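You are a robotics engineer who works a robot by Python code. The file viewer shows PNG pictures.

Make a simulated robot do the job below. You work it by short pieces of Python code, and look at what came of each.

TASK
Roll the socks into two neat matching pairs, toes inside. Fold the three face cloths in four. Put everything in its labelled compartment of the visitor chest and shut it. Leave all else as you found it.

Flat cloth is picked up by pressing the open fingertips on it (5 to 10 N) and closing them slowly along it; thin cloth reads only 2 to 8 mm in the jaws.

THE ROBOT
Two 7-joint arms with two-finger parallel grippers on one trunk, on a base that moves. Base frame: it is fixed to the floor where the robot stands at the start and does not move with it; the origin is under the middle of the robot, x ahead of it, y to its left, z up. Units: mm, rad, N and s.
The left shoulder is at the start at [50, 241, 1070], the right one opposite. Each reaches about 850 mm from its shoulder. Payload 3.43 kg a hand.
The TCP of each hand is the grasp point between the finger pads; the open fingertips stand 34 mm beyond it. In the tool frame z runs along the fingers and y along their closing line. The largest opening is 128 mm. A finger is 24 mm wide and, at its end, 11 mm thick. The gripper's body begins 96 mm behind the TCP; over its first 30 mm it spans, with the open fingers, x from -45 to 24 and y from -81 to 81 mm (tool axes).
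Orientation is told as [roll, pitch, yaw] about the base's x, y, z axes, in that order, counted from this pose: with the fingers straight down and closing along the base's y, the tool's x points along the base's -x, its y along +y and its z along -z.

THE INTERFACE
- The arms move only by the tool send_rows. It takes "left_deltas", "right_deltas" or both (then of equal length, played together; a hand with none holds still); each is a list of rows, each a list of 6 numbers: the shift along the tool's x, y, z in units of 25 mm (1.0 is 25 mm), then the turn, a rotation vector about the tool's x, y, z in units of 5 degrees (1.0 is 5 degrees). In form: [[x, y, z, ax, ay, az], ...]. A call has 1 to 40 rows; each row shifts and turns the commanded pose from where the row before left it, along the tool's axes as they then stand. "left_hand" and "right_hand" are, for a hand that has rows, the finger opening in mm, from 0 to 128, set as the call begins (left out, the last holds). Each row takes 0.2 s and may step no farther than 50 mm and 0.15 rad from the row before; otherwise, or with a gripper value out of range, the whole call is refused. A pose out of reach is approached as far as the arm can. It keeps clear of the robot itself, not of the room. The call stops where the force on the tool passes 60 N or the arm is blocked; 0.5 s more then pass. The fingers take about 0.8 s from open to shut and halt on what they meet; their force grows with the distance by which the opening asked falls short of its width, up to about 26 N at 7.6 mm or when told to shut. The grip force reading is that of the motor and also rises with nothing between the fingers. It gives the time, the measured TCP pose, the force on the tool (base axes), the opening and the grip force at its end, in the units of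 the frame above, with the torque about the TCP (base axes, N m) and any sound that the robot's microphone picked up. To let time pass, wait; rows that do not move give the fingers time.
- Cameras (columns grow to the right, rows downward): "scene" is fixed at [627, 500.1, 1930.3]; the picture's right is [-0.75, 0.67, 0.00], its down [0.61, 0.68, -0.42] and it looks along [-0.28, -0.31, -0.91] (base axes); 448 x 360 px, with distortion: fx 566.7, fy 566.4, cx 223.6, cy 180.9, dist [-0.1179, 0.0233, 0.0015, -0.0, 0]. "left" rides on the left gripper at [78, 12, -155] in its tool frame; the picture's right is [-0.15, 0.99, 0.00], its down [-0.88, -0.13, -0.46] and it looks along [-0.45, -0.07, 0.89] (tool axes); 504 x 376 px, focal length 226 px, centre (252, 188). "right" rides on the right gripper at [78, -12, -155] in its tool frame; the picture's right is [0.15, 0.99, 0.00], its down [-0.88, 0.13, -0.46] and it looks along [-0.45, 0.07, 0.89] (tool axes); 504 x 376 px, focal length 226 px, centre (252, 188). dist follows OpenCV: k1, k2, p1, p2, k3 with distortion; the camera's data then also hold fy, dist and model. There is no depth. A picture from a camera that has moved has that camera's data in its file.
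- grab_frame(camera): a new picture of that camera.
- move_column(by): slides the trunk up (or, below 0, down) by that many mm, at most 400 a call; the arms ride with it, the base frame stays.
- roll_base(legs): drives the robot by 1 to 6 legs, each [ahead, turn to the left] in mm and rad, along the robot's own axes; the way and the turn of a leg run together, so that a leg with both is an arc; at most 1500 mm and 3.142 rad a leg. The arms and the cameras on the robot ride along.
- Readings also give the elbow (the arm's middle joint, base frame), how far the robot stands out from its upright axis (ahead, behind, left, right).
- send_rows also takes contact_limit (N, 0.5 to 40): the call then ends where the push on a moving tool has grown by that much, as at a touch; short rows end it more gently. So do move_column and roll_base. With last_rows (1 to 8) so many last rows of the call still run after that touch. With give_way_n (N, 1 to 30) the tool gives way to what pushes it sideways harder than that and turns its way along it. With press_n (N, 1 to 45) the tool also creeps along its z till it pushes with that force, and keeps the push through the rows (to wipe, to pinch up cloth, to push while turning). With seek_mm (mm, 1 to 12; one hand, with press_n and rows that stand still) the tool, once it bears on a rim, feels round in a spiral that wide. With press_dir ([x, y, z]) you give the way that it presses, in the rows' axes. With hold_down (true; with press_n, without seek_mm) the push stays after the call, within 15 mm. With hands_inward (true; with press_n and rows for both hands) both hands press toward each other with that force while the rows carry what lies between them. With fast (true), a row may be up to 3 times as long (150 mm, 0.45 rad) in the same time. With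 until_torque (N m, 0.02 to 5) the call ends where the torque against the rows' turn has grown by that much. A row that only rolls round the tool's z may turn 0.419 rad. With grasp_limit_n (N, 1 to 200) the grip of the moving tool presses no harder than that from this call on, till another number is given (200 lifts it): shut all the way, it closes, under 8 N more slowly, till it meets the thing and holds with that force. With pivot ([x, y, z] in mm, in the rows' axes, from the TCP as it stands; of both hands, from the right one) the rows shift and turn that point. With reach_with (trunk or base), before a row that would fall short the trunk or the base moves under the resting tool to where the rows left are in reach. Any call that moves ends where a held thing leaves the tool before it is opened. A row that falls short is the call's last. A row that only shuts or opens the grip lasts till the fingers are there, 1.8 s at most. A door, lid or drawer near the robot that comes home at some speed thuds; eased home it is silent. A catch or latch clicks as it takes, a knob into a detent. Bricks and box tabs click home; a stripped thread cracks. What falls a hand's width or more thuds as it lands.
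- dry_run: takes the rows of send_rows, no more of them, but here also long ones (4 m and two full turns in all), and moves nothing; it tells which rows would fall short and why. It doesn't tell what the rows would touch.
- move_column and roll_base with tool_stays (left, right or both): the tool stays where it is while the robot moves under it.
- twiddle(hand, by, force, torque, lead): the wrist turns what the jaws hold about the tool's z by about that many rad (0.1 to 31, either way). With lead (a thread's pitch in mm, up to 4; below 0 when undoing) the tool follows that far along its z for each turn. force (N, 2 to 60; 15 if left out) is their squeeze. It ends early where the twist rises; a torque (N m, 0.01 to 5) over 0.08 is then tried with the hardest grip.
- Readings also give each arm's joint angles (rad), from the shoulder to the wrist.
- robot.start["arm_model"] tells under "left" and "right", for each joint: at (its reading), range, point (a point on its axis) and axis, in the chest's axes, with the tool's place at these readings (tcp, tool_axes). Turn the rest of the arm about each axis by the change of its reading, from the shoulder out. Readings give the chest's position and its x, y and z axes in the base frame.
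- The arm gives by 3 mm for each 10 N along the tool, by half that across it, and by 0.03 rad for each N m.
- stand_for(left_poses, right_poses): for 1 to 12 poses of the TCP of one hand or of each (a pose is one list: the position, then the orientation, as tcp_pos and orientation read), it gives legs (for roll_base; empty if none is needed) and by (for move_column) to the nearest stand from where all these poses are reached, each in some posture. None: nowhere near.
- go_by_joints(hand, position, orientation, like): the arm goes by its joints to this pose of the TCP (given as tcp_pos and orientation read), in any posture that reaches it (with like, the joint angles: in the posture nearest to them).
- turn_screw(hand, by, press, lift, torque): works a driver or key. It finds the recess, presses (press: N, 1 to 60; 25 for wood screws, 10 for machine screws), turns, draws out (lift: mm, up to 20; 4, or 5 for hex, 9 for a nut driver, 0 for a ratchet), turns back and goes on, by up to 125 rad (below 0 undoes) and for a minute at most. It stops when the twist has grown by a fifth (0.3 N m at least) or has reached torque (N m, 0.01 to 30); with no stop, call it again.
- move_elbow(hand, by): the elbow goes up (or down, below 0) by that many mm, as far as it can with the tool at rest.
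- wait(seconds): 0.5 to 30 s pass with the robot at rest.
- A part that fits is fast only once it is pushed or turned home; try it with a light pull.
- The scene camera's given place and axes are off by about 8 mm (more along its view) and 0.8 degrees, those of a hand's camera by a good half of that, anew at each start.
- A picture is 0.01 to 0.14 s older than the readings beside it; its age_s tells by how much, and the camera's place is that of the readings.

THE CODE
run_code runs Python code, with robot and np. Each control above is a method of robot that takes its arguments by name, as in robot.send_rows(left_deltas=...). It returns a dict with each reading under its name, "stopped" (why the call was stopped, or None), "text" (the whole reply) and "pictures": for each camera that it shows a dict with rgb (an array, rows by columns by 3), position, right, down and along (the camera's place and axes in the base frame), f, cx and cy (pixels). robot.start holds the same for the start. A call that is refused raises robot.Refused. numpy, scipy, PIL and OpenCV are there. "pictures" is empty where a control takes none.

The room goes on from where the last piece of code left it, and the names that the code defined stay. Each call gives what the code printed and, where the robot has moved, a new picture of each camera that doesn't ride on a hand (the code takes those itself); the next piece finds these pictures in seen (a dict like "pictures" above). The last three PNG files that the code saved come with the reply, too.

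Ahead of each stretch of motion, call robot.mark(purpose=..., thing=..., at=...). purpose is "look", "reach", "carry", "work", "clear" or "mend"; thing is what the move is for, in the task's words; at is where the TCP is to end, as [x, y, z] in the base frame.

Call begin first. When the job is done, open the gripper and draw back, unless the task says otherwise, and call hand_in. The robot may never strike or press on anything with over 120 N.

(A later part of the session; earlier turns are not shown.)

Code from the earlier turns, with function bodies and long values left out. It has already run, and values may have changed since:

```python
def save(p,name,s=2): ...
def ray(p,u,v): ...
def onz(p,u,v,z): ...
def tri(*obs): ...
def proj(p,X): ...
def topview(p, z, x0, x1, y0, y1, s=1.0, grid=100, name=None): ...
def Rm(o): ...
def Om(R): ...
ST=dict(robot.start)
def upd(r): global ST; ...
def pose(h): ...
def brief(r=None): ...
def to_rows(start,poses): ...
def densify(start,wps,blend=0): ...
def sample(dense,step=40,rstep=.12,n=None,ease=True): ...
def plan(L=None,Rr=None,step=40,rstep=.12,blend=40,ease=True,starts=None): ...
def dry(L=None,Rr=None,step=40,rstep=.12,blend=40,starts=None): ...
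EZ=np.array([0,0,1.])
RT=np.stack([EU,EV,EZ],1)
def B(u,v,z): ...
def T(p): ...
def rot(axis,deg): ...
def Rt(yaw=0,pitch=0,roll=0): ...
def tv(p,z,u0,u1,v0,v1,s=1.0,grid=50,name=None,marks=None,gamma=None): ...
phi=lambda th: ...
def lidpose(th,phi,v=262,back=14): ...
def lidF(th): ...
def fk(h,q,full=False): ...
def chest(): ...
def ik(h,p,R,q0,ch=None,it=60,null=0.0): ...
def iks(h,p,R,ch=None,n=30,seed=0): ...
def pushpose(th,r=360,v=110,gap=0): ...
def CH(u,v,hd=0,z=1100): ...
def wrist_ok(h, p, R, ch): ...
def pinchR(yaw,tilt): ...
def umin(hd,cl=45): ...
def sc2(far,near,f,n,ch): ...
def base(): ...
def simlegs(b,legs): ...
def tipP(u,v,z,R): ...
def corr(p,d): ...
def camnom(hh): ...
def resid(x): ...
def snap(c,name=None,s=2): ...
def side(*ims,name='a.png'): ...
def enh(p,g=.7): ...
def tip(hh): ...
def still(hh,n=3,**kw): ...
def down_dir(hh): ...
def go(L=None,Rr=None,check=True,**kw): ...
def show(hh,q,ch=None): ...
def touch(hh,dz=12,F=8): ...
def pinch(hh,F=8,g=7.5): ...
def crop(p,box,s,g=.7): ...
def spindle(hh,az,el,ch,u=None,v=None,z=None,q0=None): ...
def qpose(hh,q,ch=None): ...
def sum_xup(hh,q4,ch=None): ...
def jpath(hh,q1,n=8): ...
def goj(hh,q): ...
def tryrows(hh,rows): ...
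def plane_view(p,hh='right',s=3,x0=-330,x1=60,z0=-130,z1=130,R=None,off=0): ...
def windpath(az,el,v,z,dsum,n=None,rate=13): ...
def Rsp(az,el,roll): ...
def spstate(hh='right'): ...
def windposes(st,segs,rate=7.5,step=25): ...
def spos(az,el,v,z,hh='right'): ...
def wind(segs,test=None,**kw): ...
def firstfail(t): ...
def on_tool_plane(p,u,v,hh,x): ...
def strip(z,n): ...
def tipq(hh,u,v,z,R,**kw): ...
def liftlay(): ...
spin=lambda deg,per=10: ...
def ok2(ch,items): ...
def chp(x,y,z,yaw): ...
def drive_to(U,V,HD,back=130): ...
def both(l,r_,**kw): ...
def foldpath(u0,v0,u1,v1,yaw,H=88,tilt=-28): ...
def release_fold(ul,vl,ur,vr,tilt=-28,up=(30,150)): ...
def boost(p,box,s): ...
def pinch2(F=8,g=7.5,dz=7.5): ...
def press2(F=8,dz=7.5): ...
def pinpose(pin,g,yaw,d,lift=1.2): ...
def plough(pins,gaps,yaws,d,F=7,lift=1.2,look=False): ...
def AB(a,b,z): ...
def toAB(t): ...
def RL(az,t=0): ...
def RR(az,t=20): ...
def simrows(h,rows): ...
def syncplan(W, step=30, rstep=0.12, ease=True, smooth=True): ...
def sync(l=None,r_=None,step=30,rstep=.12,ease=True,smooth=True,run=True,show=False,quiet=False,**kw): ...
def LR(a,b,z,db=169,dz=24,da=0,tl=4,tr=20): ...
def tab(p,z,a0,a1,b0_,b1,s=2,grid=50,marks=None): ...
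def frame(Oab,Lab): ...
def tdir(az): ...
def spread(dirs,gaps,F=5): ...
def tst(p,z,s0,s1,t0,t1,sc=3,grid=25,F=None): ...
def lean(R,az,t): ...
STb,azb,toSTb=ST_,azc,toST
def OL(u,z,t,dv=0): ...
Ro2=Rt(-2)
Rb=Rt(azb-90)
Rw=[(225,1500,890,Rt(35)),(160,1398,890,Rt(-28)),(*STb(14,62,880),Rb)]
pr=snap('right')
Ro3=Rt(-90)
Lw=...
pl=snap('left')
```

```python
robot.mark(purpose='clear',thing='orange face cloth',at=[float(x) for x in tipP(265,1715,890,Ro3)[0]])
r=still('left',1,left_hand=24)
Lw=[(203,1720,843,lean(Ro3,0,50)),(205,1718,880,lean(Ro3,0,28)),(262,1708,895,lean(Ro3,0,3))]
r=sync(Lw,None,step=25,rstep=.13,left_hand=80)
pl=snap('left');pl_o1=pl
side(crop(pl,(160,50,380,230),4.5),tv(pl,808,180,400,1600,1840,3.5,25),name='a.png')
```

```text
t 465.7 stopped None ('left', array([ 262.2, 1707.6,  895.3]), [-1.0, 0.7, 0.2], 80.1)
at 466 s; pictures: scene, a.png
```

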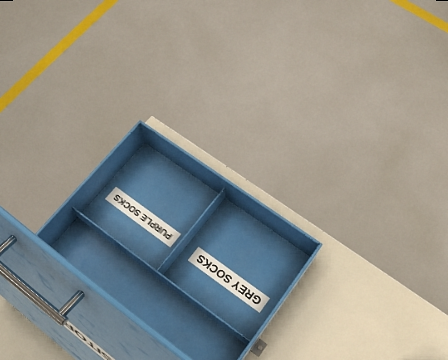

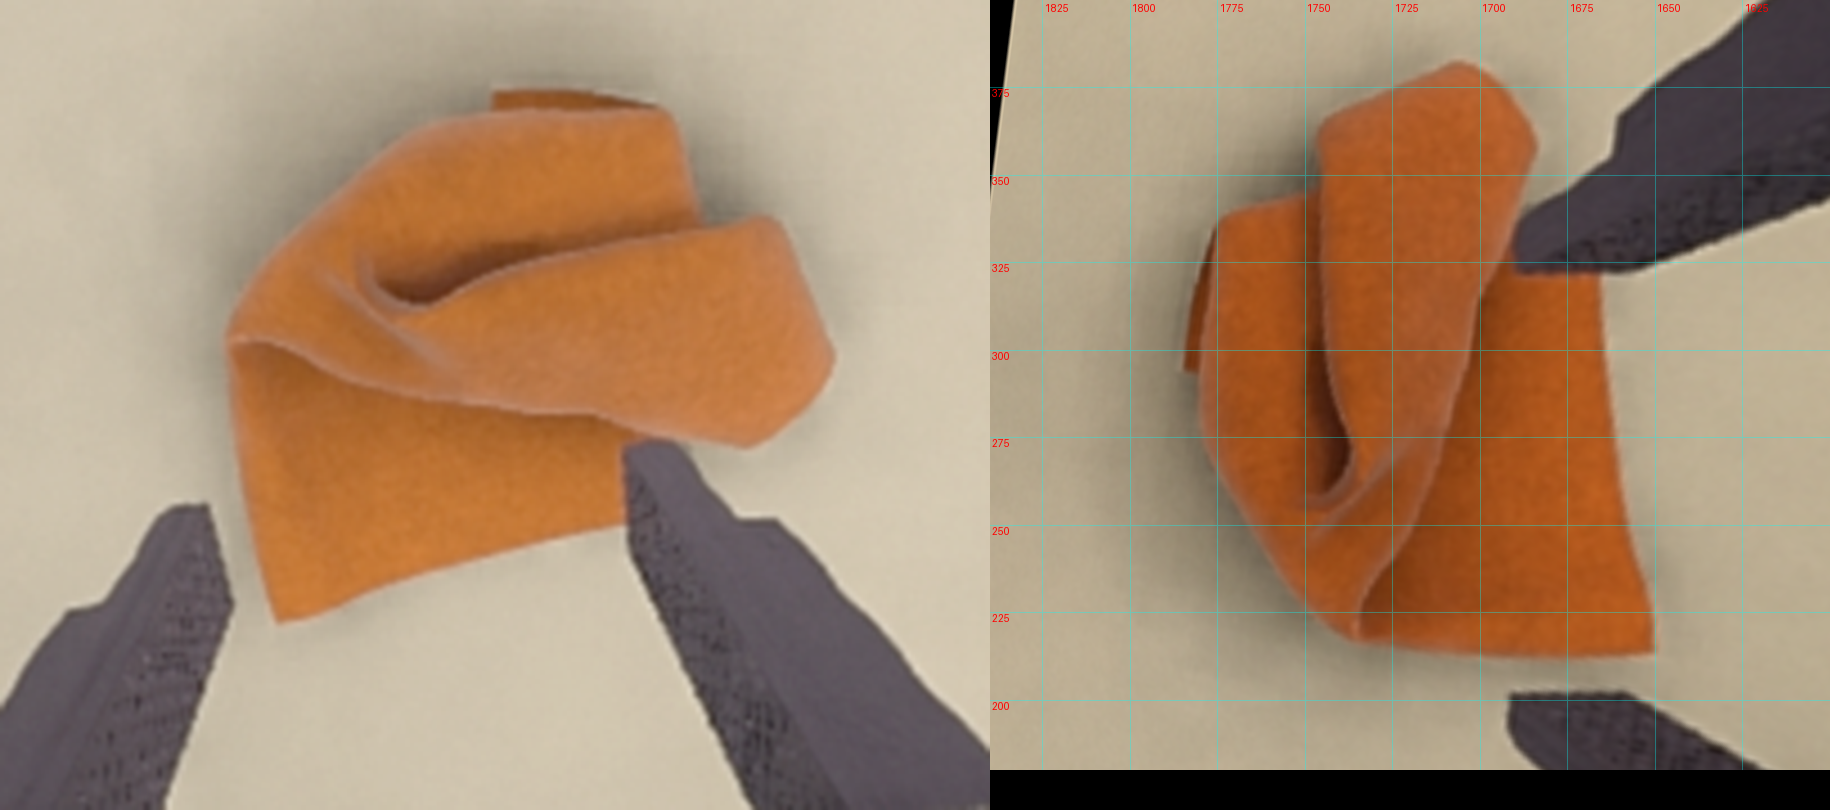

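```python
Rp=lean(Rt(0),90,4)
robot.mark(purpose='mend',thing='orange face cloth',at=[float(x) for x in tipP(288,1688,804,Rp)[0]])
r=sync([(280,1692,885,Rt(-35)),(288,1686,862,Rp)],None,step=25,rstep=.145,left_hand=12)
pl=snap('left');pl_o2=pl
side(crop(pl,(180,50,400,230),4.5),tv(pl,808,180,400,1600,1840,3.5,25),name='a.png')
```

```text
t 468.6 stopped None ('left', array([ 287.2, 1686.6,  861.7]), [-0.3, 0.4, 2.4], 12.3)
at 469 s; pictures: scene, a.png
```

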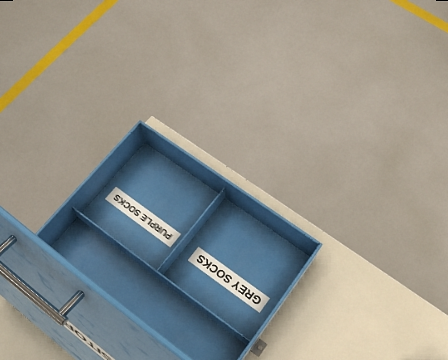

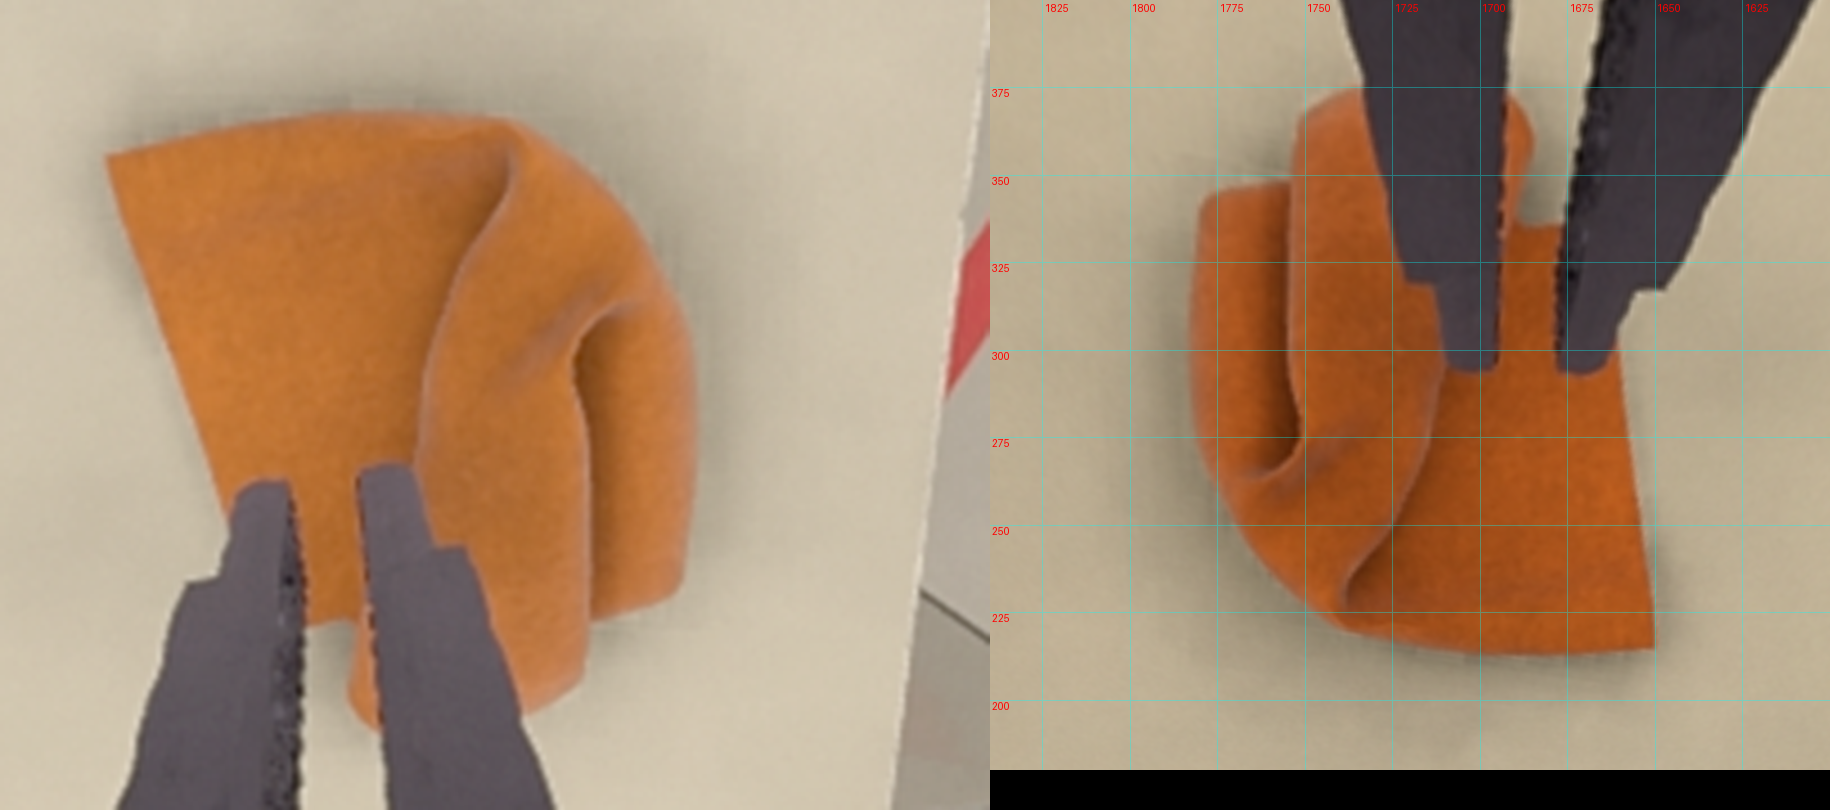

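```python
r=sync([(286,1688,815,Rp)],None,step=20,quiet=True)
touch('left',F=7)
toST=lambda q:np.array(q)
spread({'left':90},[30,50,70],F=7)
pl=snap('left')
side(crop(pl,(160,50,400,230),4.2),tv(pl,808,180,400,1600,1840,3.5,25),name='a.png')
```

```text
touch left [ 286.55 1687.26  803.37] [-0.9, 0.3, 6.5]
472.3 None [(array([ 287.4, 1695.3,  803.9]), 29.7, [0.3, -1.2, 5.6])]
473.4 None [(array([ 287.4, 1705.5,  804.5]), 49.2, [-0.7, -2.9, 6.8])]
474.3 None [(array([ 287.2, 1715.5,  805.2]), 69.3, [1.3, -2.4, 6.3])]
at 474 s; pictures: scene, a.png
```

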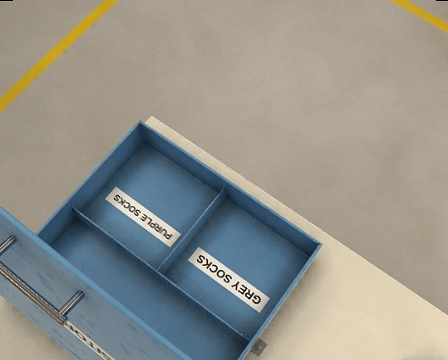

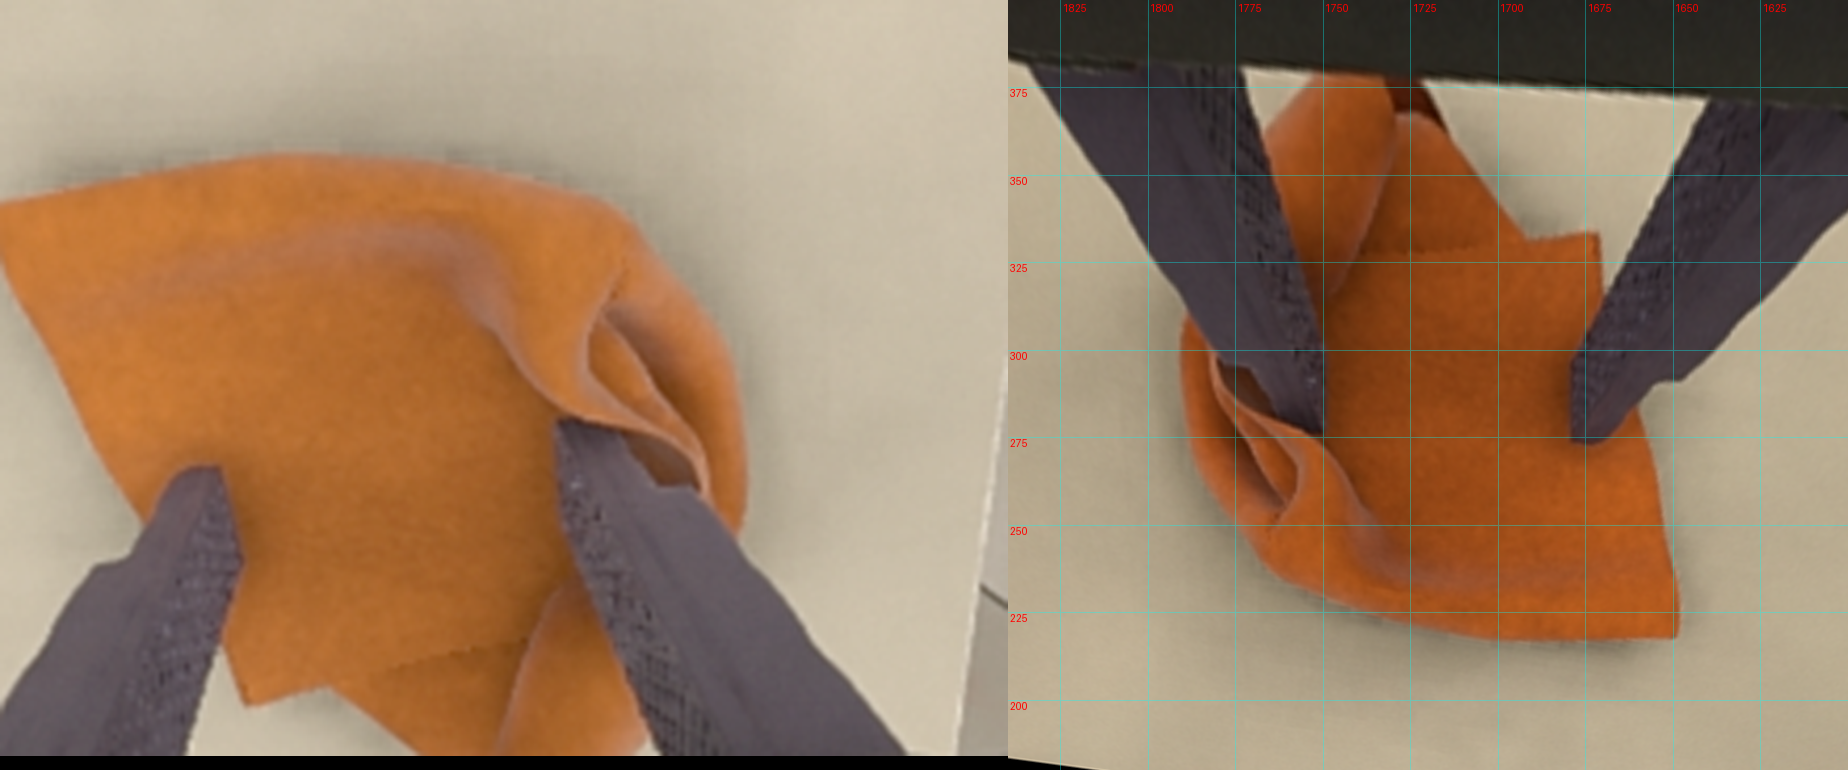

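```python
spread({'left':90},[88,104],F=7)
pl=snap('left');I1=tv(pl,808,180,400,1600,1840,3.5,25)
t_=tip('left')
r=sync([(t_[0],t_[1],840,Rp),(t_[0]+25,t_[1]-5,895,Rt(0))],None,step=25,left_hand=110)
pl=snap('left');pl_o3=pl
side(I1,tv(pl,808,180,400,1600,1840,3.5,25),name='b.png')
side(crop(pl,(160,40,360,200),5.5),name='a.png')
```

```text
475.2 None [(array([ 287.5, 1724.8,  805.2]), 87.9, [1.7, -2.1, 6.5])]
476.1 None [(array([ 287.4, 1733.3,  804.9]), 103.5, [-0.5, -2.1, 6.6])]
t 477.7 stopped None ('left', array([ 311. , 1728.9,  892.3]), [-0.6, -0.5, 0.0], 109.5)
at 478 s; pictures: scene, b.png, a.png
```

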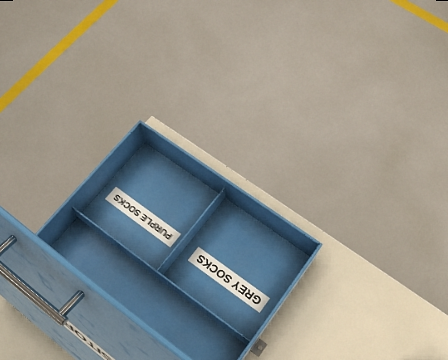

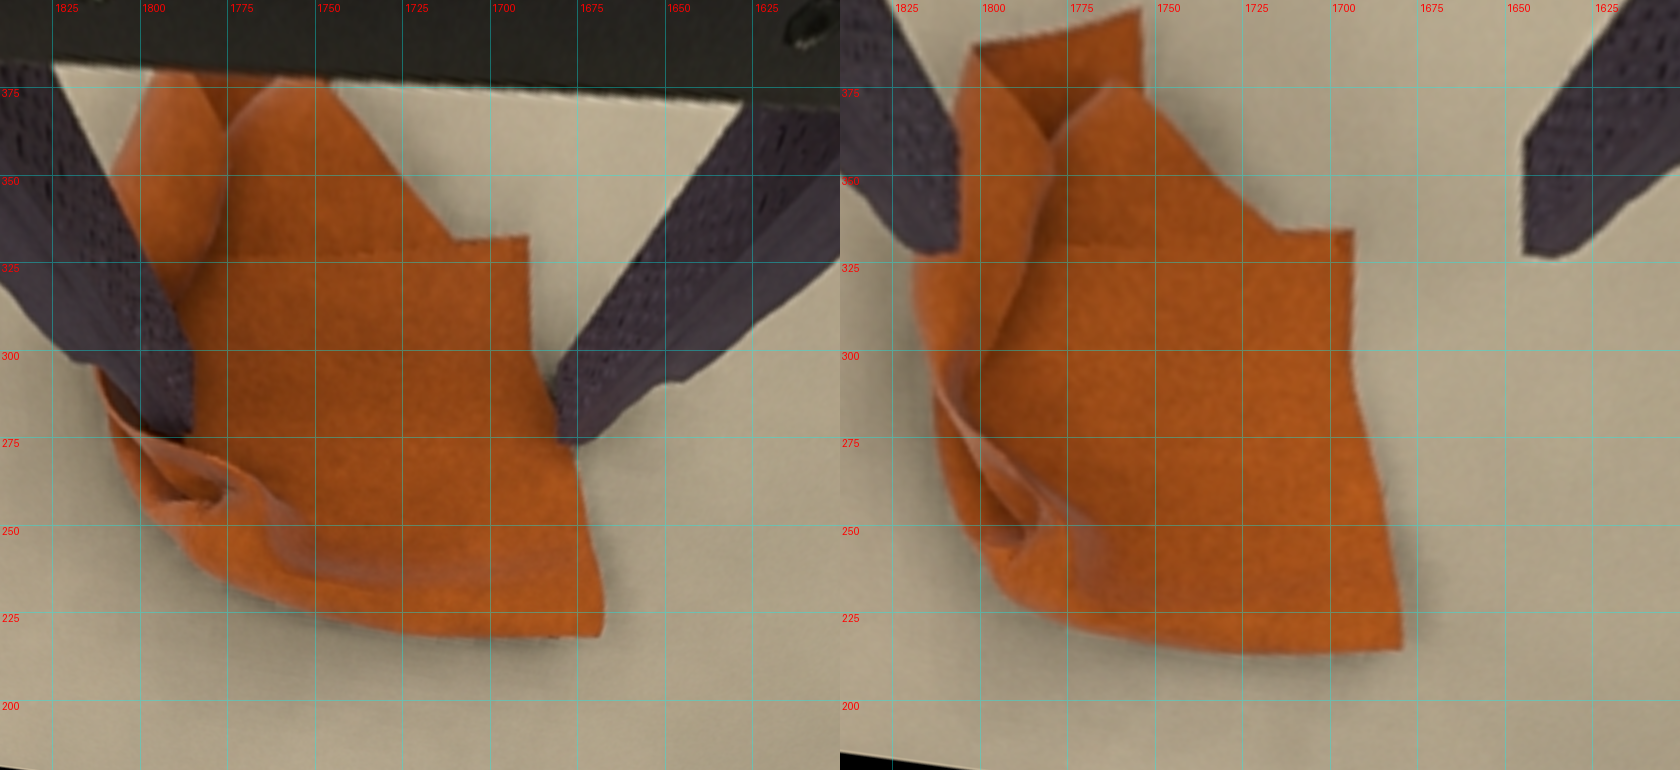

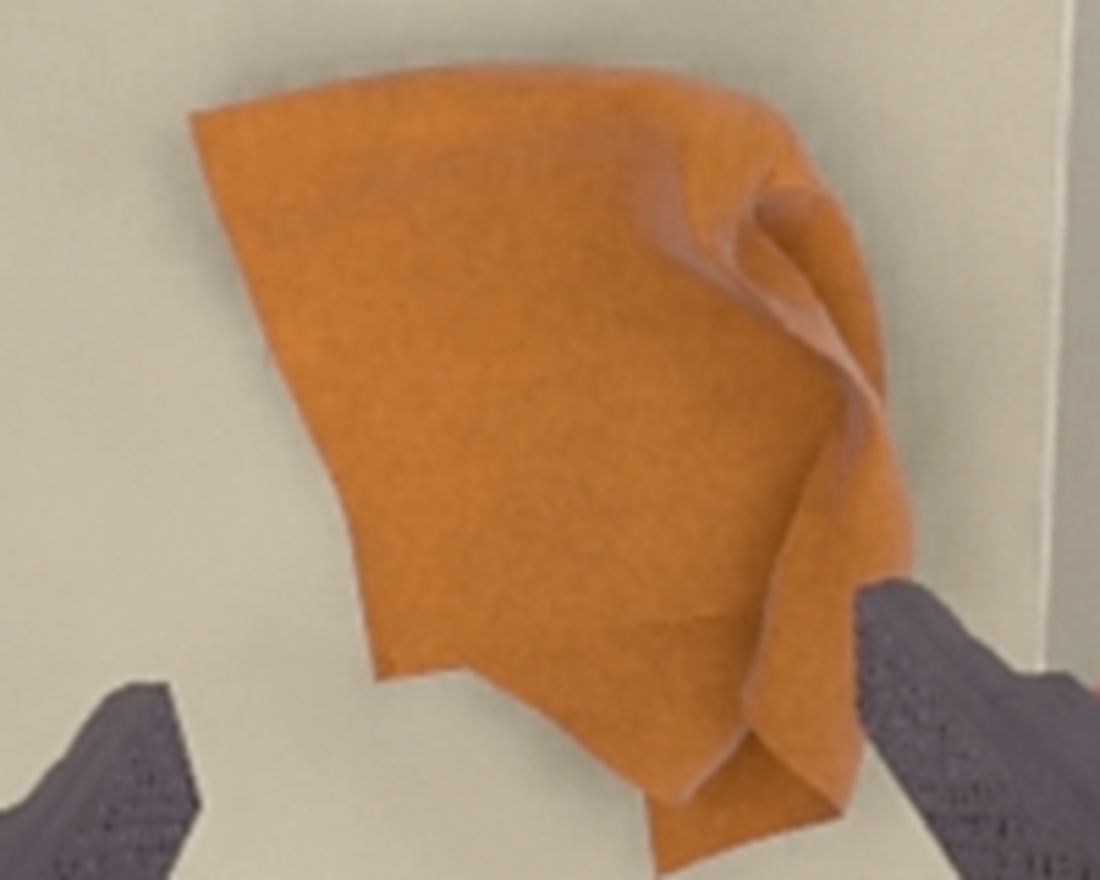

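```python
RB=Rt(10)
robot.mark(purpose='mend',thing='orange face cloth',at=[float(x) for x in tipP(384,1786,803,RB)[0]])
r=sync([(380,1780,875,RB),(384,1786,855,RB)],None,step=25,left_hand=46)
pl=snap('left');pl_o4=pl
side(crop(pl,(170,40,340,200),5.5),tv(pl,803,280,440,1680,1860,5,25),name='a.png')
for nm,q in [('B',(397,1754)),('fold',(387,1802)),('ruck',(377,1760)),('A',(334,1693))]:
    print(nm,proj(pl_o3,B(*q,808))[0].round(1),[proj(pl,onz(pl_o3,*proj(pl_o3,B(*q,808))[0][0],z))[0].round(1) for z in(802,830)])
```

```text
t 479.3 stopped None ('left', array([ 384.6, 1785.9,  855.5]), [-0.2, -1.1, 2.2], 45.9)
B [[278.7 198.9]] [array([[226.1, 161.3]]), array([[221. , 155.7]])]
fold [[312.7 188.1]] [array([[269.2, 154.1]]), array([[265.3, 148.3]])]
ruck [[281.8 185.7]] [array([[231.2, 144.1]]), array([[226.2, 137.8]])]
A [[227.7 163.3]] [array([[163.5,  99.7]]), array([[155.7,  91.3]])]
at 479 s; pictures: scene, a.png
```

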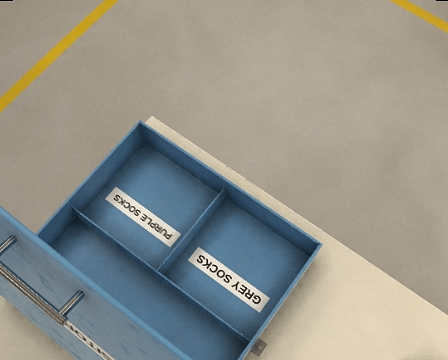

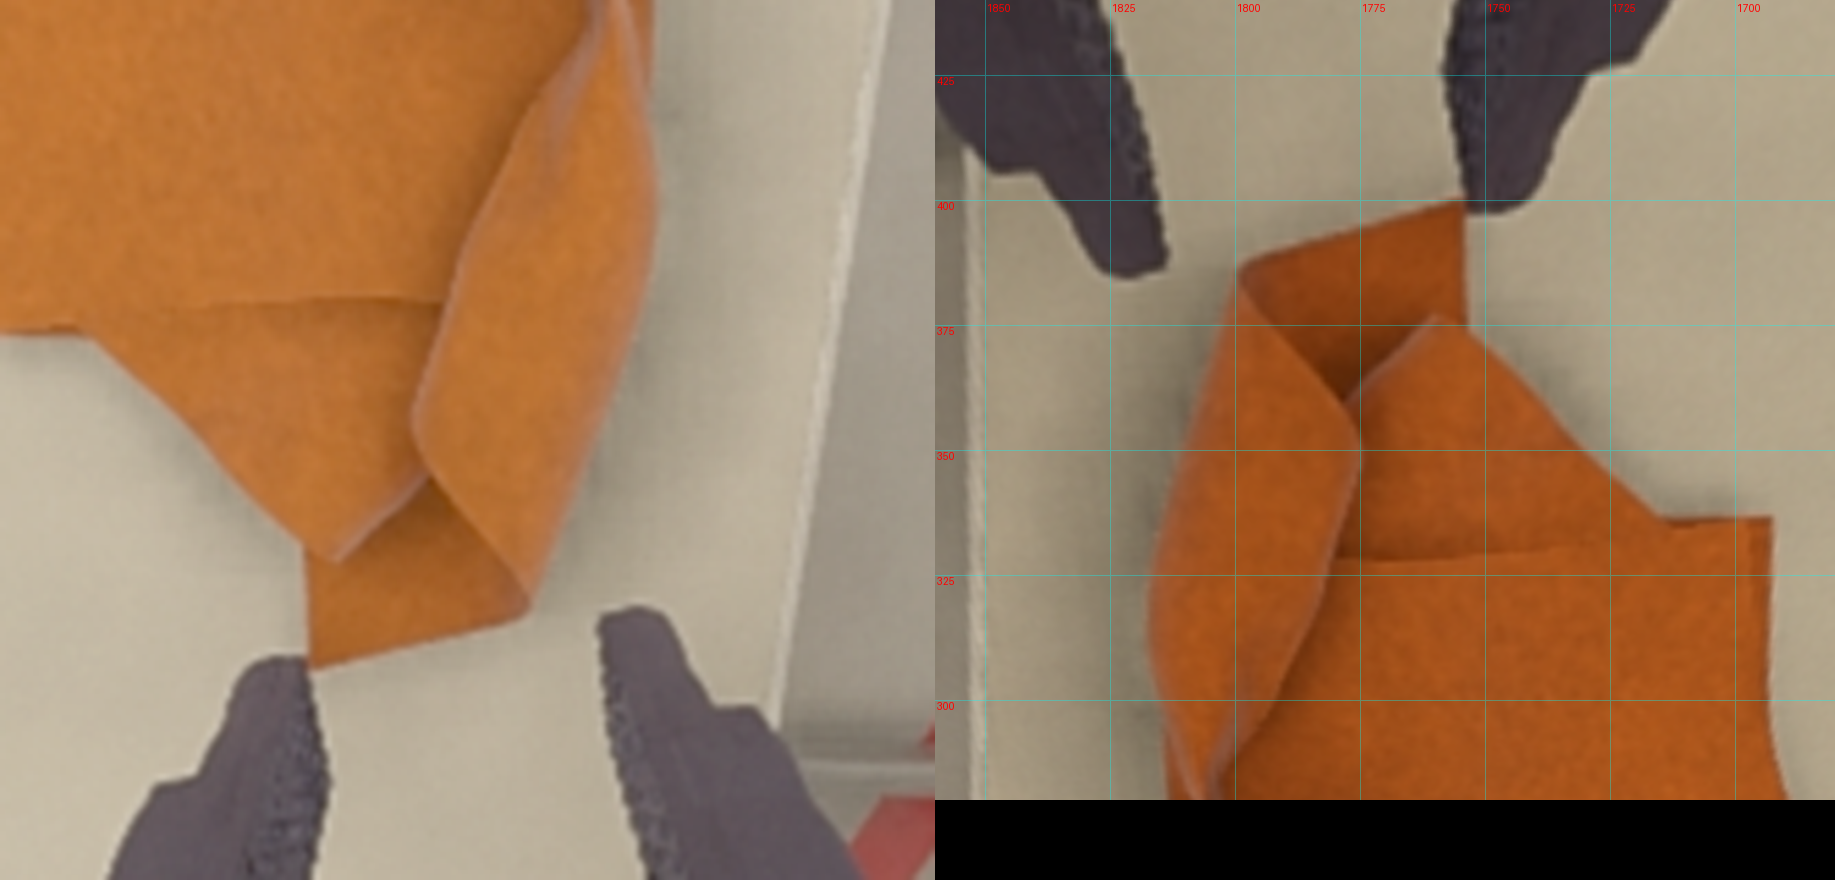

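```python
RB=Rt(12)
sync([(385,1789,812,RB)],None,step=18,quiet=True)
touch('left')
pinch('left')
r=still('left',2,left_hand=0,grasp_limit_n=200);print(ST['left_finger_gap'])
pl=snap('left')
side(crop(pl,(170,60,340,220),5.5),name='a.png')
```

```text
touch left [ 385.71 1789.11  801.  ] [-0.7, 0.3, 7.8]
pinch left [ 385.78 1788.22  801.2 ] [-1.1, 0.3, 8.9] gap 9.3 4.9 None
3.6
at 487 s; pictures: scene, a.png
```

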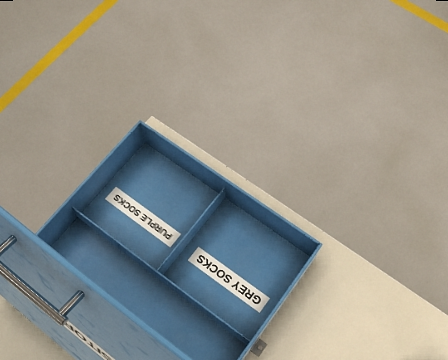

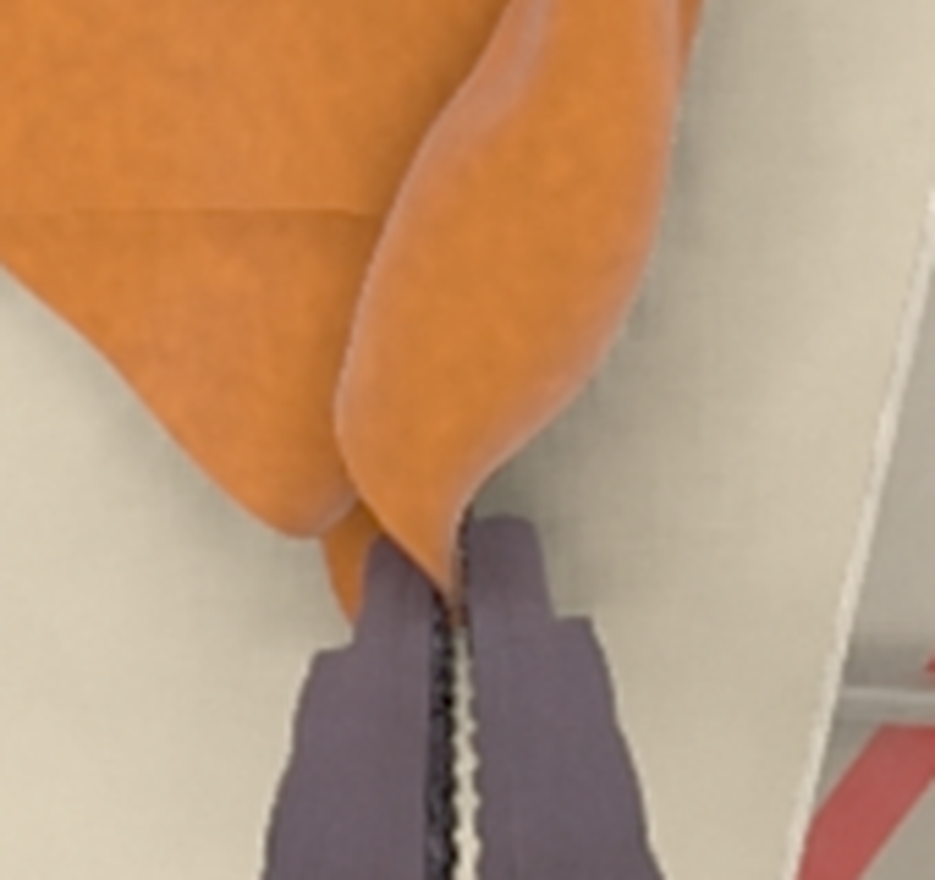

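```python
Rg=pinchR(90,68)
for RLh in [lean(Rt(0),0,35),lean(Rt(0),-30,40),lean(Rt(0),-20,50)]:
    Lw=[(370,1775,900,RB),(330,1735,1050,lean(Rt(5),-20,20)),(290,1710,1185,RLh)]
    Rw=[(170,1410,915,pinchR(0,8)),(225,1470,955,pinchR(50,35)),(280,1550,975,Rg)]
    sync(Lw,Rw,step=30,rstep=.14,run=False)
```

```text
every row is in reach
every row is in reach
every row is in reach
at 487 s; pictures: scene
```

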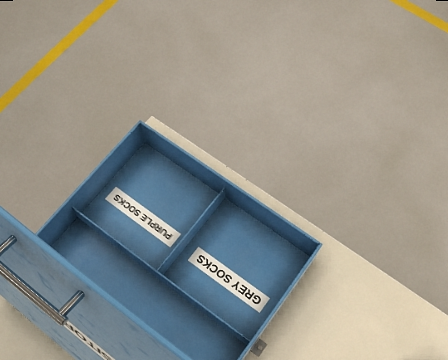

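```python
RLh=lean(Rt(0),0,35)
Lw=[(370,1775,900,RB),(330,1735,1050,lean(Rt(5),0,18)),(290,1710,1185,RLh)]
robot.mark(purpose='mend',thing='orange face cloth',at=[float(x) for x in tipP(*Lw[-1])[0]])
r=sync(Lw,Rw,step=30,rstep=.14,right_hand=60)
pl=snap('left');pr=snap('right');pr_h1=pr;pl_h1=pl
side(crop(pl,(130,0,380,250),3.4),crop(pr,(130,0,380,260),3.4).rotate(180),name='a.png')
```

```text
t 491.1 stopped None ('left', array([ 290.7, 1708.8, 1181.4]), [1.1, 1.9, -0.8], 1.8) ('right', array([ 280.3, 1550.4,  974.9]), [-1.1, -0.8, -1.0], 60.0)
at 491 s; pictures: scene, a.png
```

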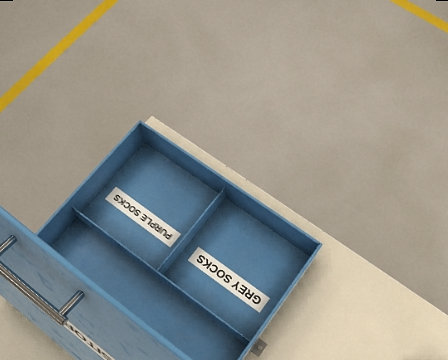

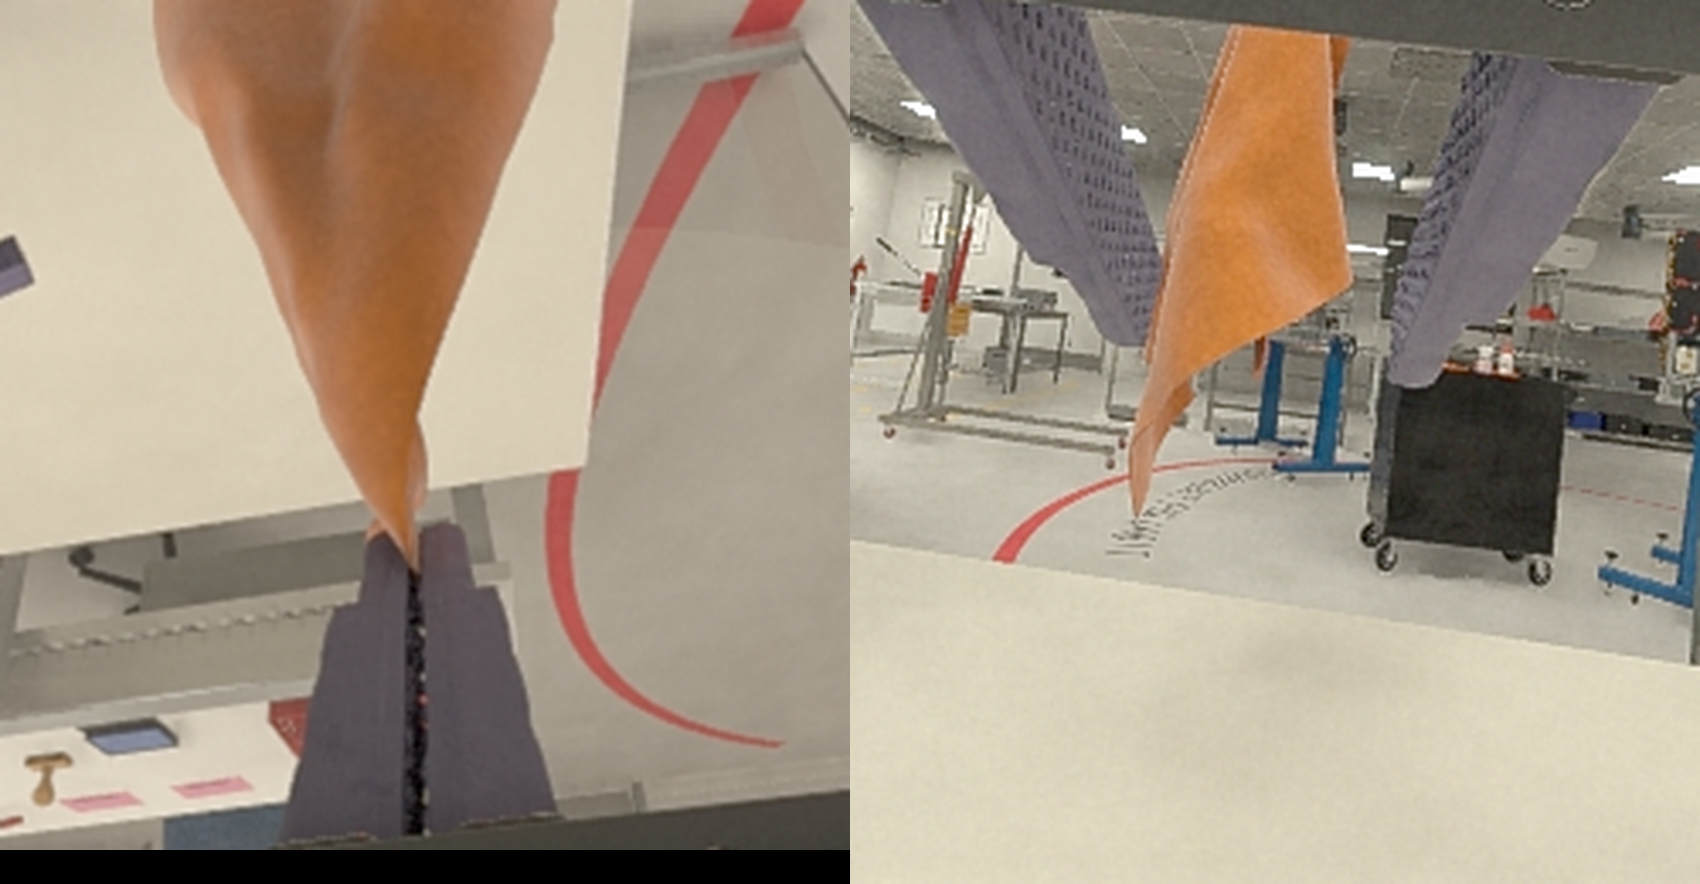

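```python
def onv(p,x,y,v):
    o,d=ray(p,x,y);o=T(o);d=RT.T@d;return o+d*(v-o[1])/d[1]
for nm,(x,y) in dict(low=(1137,517),X=(1350,285),Y=(1257,378),hemtop=(1330,40),mid=(1180,380)).items():
    px=(130+(850-(x-850))/3.4,(884-y)/3.4);print(nm,np.round(px,1),[onv(pr,*px,v).round() for v in(1670,1710,1750)])
pl=snap('left');side(crop(pl,(0,0,504,376),2),name='a.png')
```

```text
low [295.6 107.9] [array([ 228., 1670.,  889.]), array([ 220., 1710.,  878.]), array([ 211., 1750.,  867.])]
X [232.9 176.2] [array([ 303., 1670.,  993.]), array([ 304., 1710.,  996.]), array([ 305., 1750.,  998.])]
Y [260.3 148.8] [array([ 269., 1670.,  951.]), array([ 266., 1710.,  947.]), array([ 263., 1750.,  944.])]
hemtop [238.8 248.2] [array([ 282., 1670., 1097.]), array([ 280., 1710., 1112.]), array([ 279., 1750., 1127.])]
mid [282.9 148.2] [array([ 238., 1670.,  946.]), array([ 231., 1710.,  942.]), array([ 224., 1750.,  938.])]
at 494 s; pictures: a.png
```

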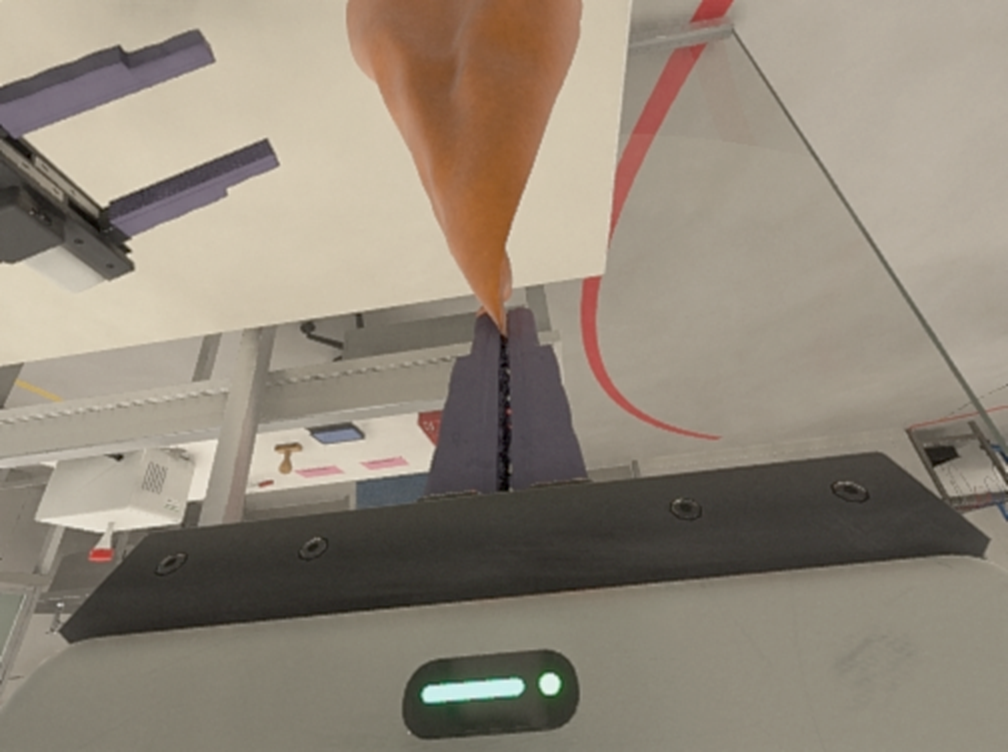

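```python
RLh2=pinchR(-90,35)
robot.mark(purpose='mend',thing='orange face cloth',at=[float(x) for x in tipP(295,1690,1181,RLh2)[0]])
r=sync([(295,1690,1181,RLh2)],None,step=30,rstep=.11)
import time;time.sleep(1.5)
pl=snap('left');pr=snap('right');pr_h2=pr;pl_h2=pl
side(crop(pl,(130,0,380,250),3.4),crop(pr,(130,0,380,260),3.4).rotate(180),name='a.png')
```

```text
t 498.1 stopped None ('left', array([ 294.7, 1690.1, 1180.8]), [1.3, 0.9, 1.4], 1.8)
at 500 s; pictures: scene, a.png
```

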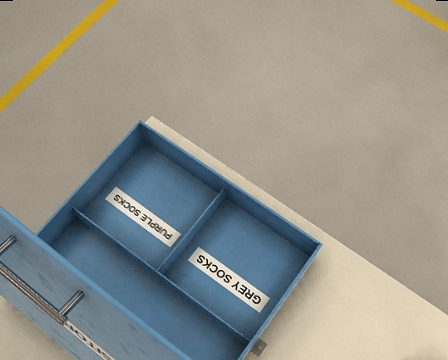

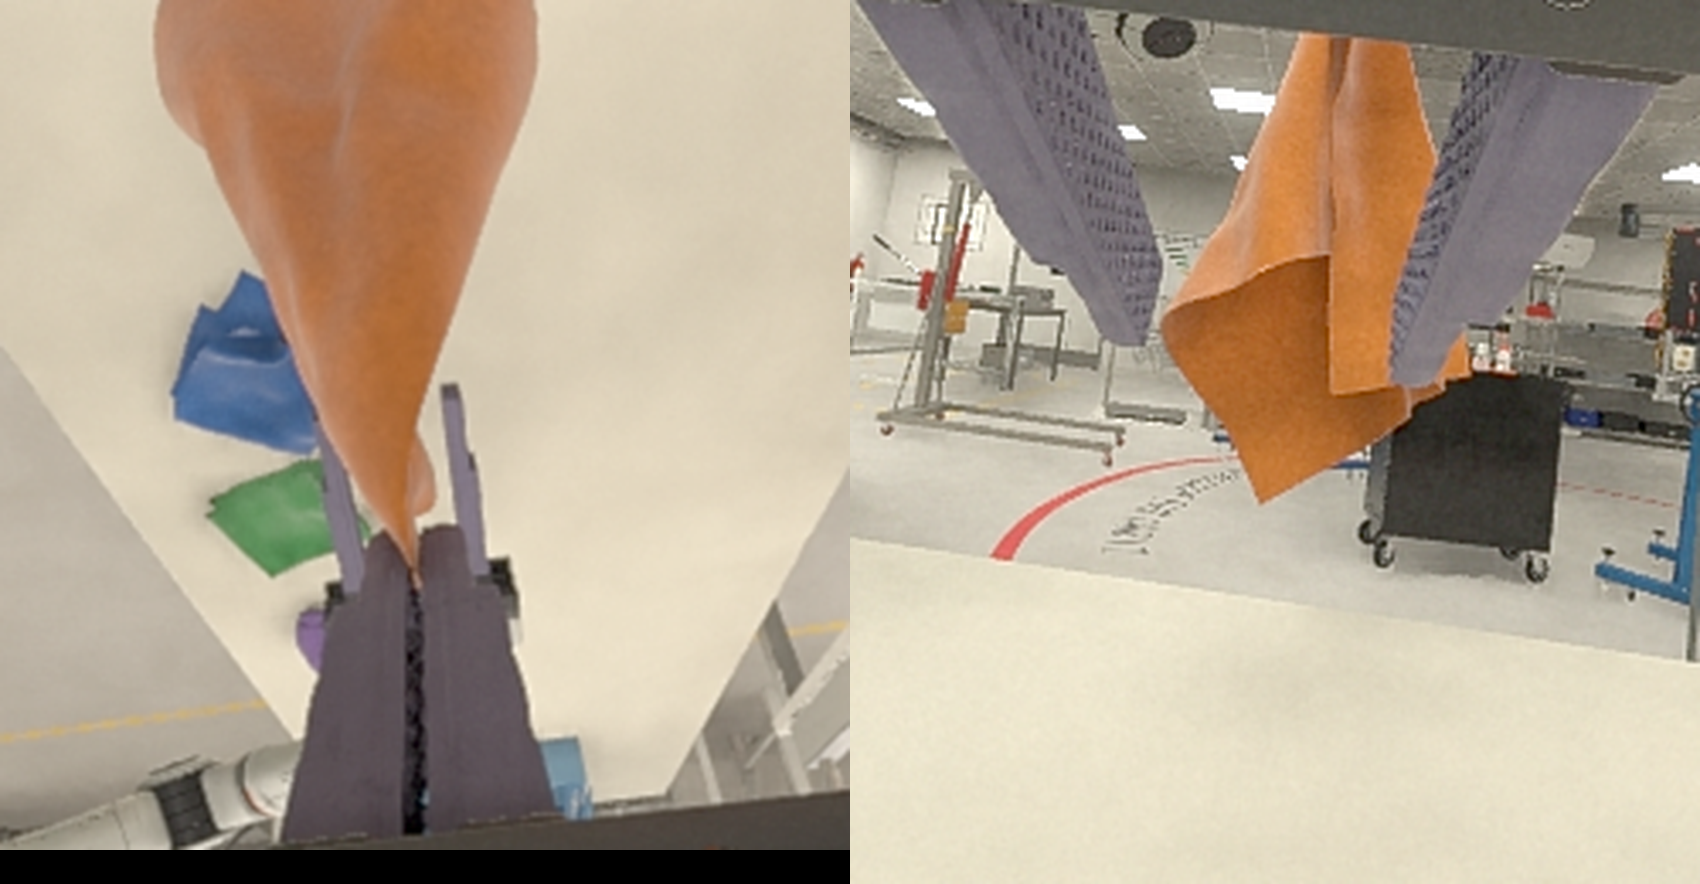

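```python
def rp(x,y): return (130+(850-(x-850))/3.4,(884-y)/3.4)
def moved(p,t0,t1,deg):
    Q=rot(EZ,deg);q=dict(p);q['position']=B(*t1)+Q@(np.array(p['position'])-B(*t0))
    for k in('right','down','along'): q[k]=Q@np.array(p[k])
    return q
p1=moved(pr_h1,(290.7,1708.8,1181.4),(294.7,1690.1,1180.8),-90)
for nm,a_,b_ in [('X',(1350,285),(1328,255)),('Y',(1257,378),(1332,395)),('Z',(1137,517),(1262,503)),('mid',(1180,380),(1163,322)),('mid2',(1250,338),(1163,322))]:
    x,e=tri((p1,*rp(*a_)),(pr_h2,*rp(*b_)));print(nm,T(x).round(),e)
side(crop(pr,(190,110,310,255),6,.9).rotate(180),name='a.png')
```

```text
X [ 293. 1677. 1000.] [4.8, 4.8]
Y [ 302. 1715.  945.] [1.7, 1.7]
Z [ 274. 1756.  881.] [1.5, 1.5]
mid [ 213. 1736.  957.] [8.3, 8.3]
mid2 [ 219. 1713.  967.] [0.3, 0.3]
at 500 s; pictures: a.png
```

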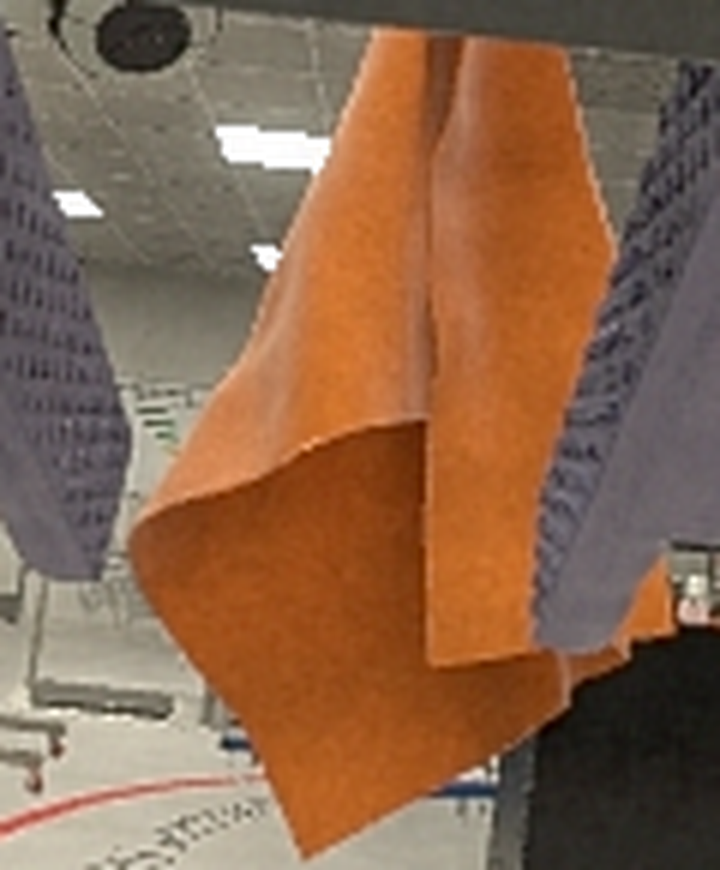

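```python
RLh3=lean(Rt(0),0,38);Rg2=pinchR(90,90)
Lw=[(345,1690,1270,RLh3)];Rw=[(272,1600,985,Rg2)]
sync(Lw,Rw,step=30,rstep=.11,run=False)
robot.mark(purpose='mend',thing='orange face cloth',at=[float(x) for x in tipP(272,1685,985,Rg2)[0]])
r=sync(Lw,Rw,step=30,rstep=.11,right_hand=44)
time.sleep(2)
pl=snap('left');pr=snap('right');pr_h3=pr;pl_h3=pl
side(crop(pl,(130,0,380,250),3.4),crop(pr,(130,0,380,260),3.4).rotate(180),name='a.png')
print(ST['right_elbow'],tip('left'))
```

```text
every row is in reach
t 506.4 stopped None ('left', array([ 345.5, 1690. , 1270.4]), [0.5, 3.2, 0.8], 1.8) ('right', array([ 272. , 1599.9,  985.4]), [-2.3, 0.8, 0.4], 43.8)
[56.0, 1060.0, 999.0] [ 345.47 1689.97 1270.4 ]
at 508 s; pictures: scene, a.png
```

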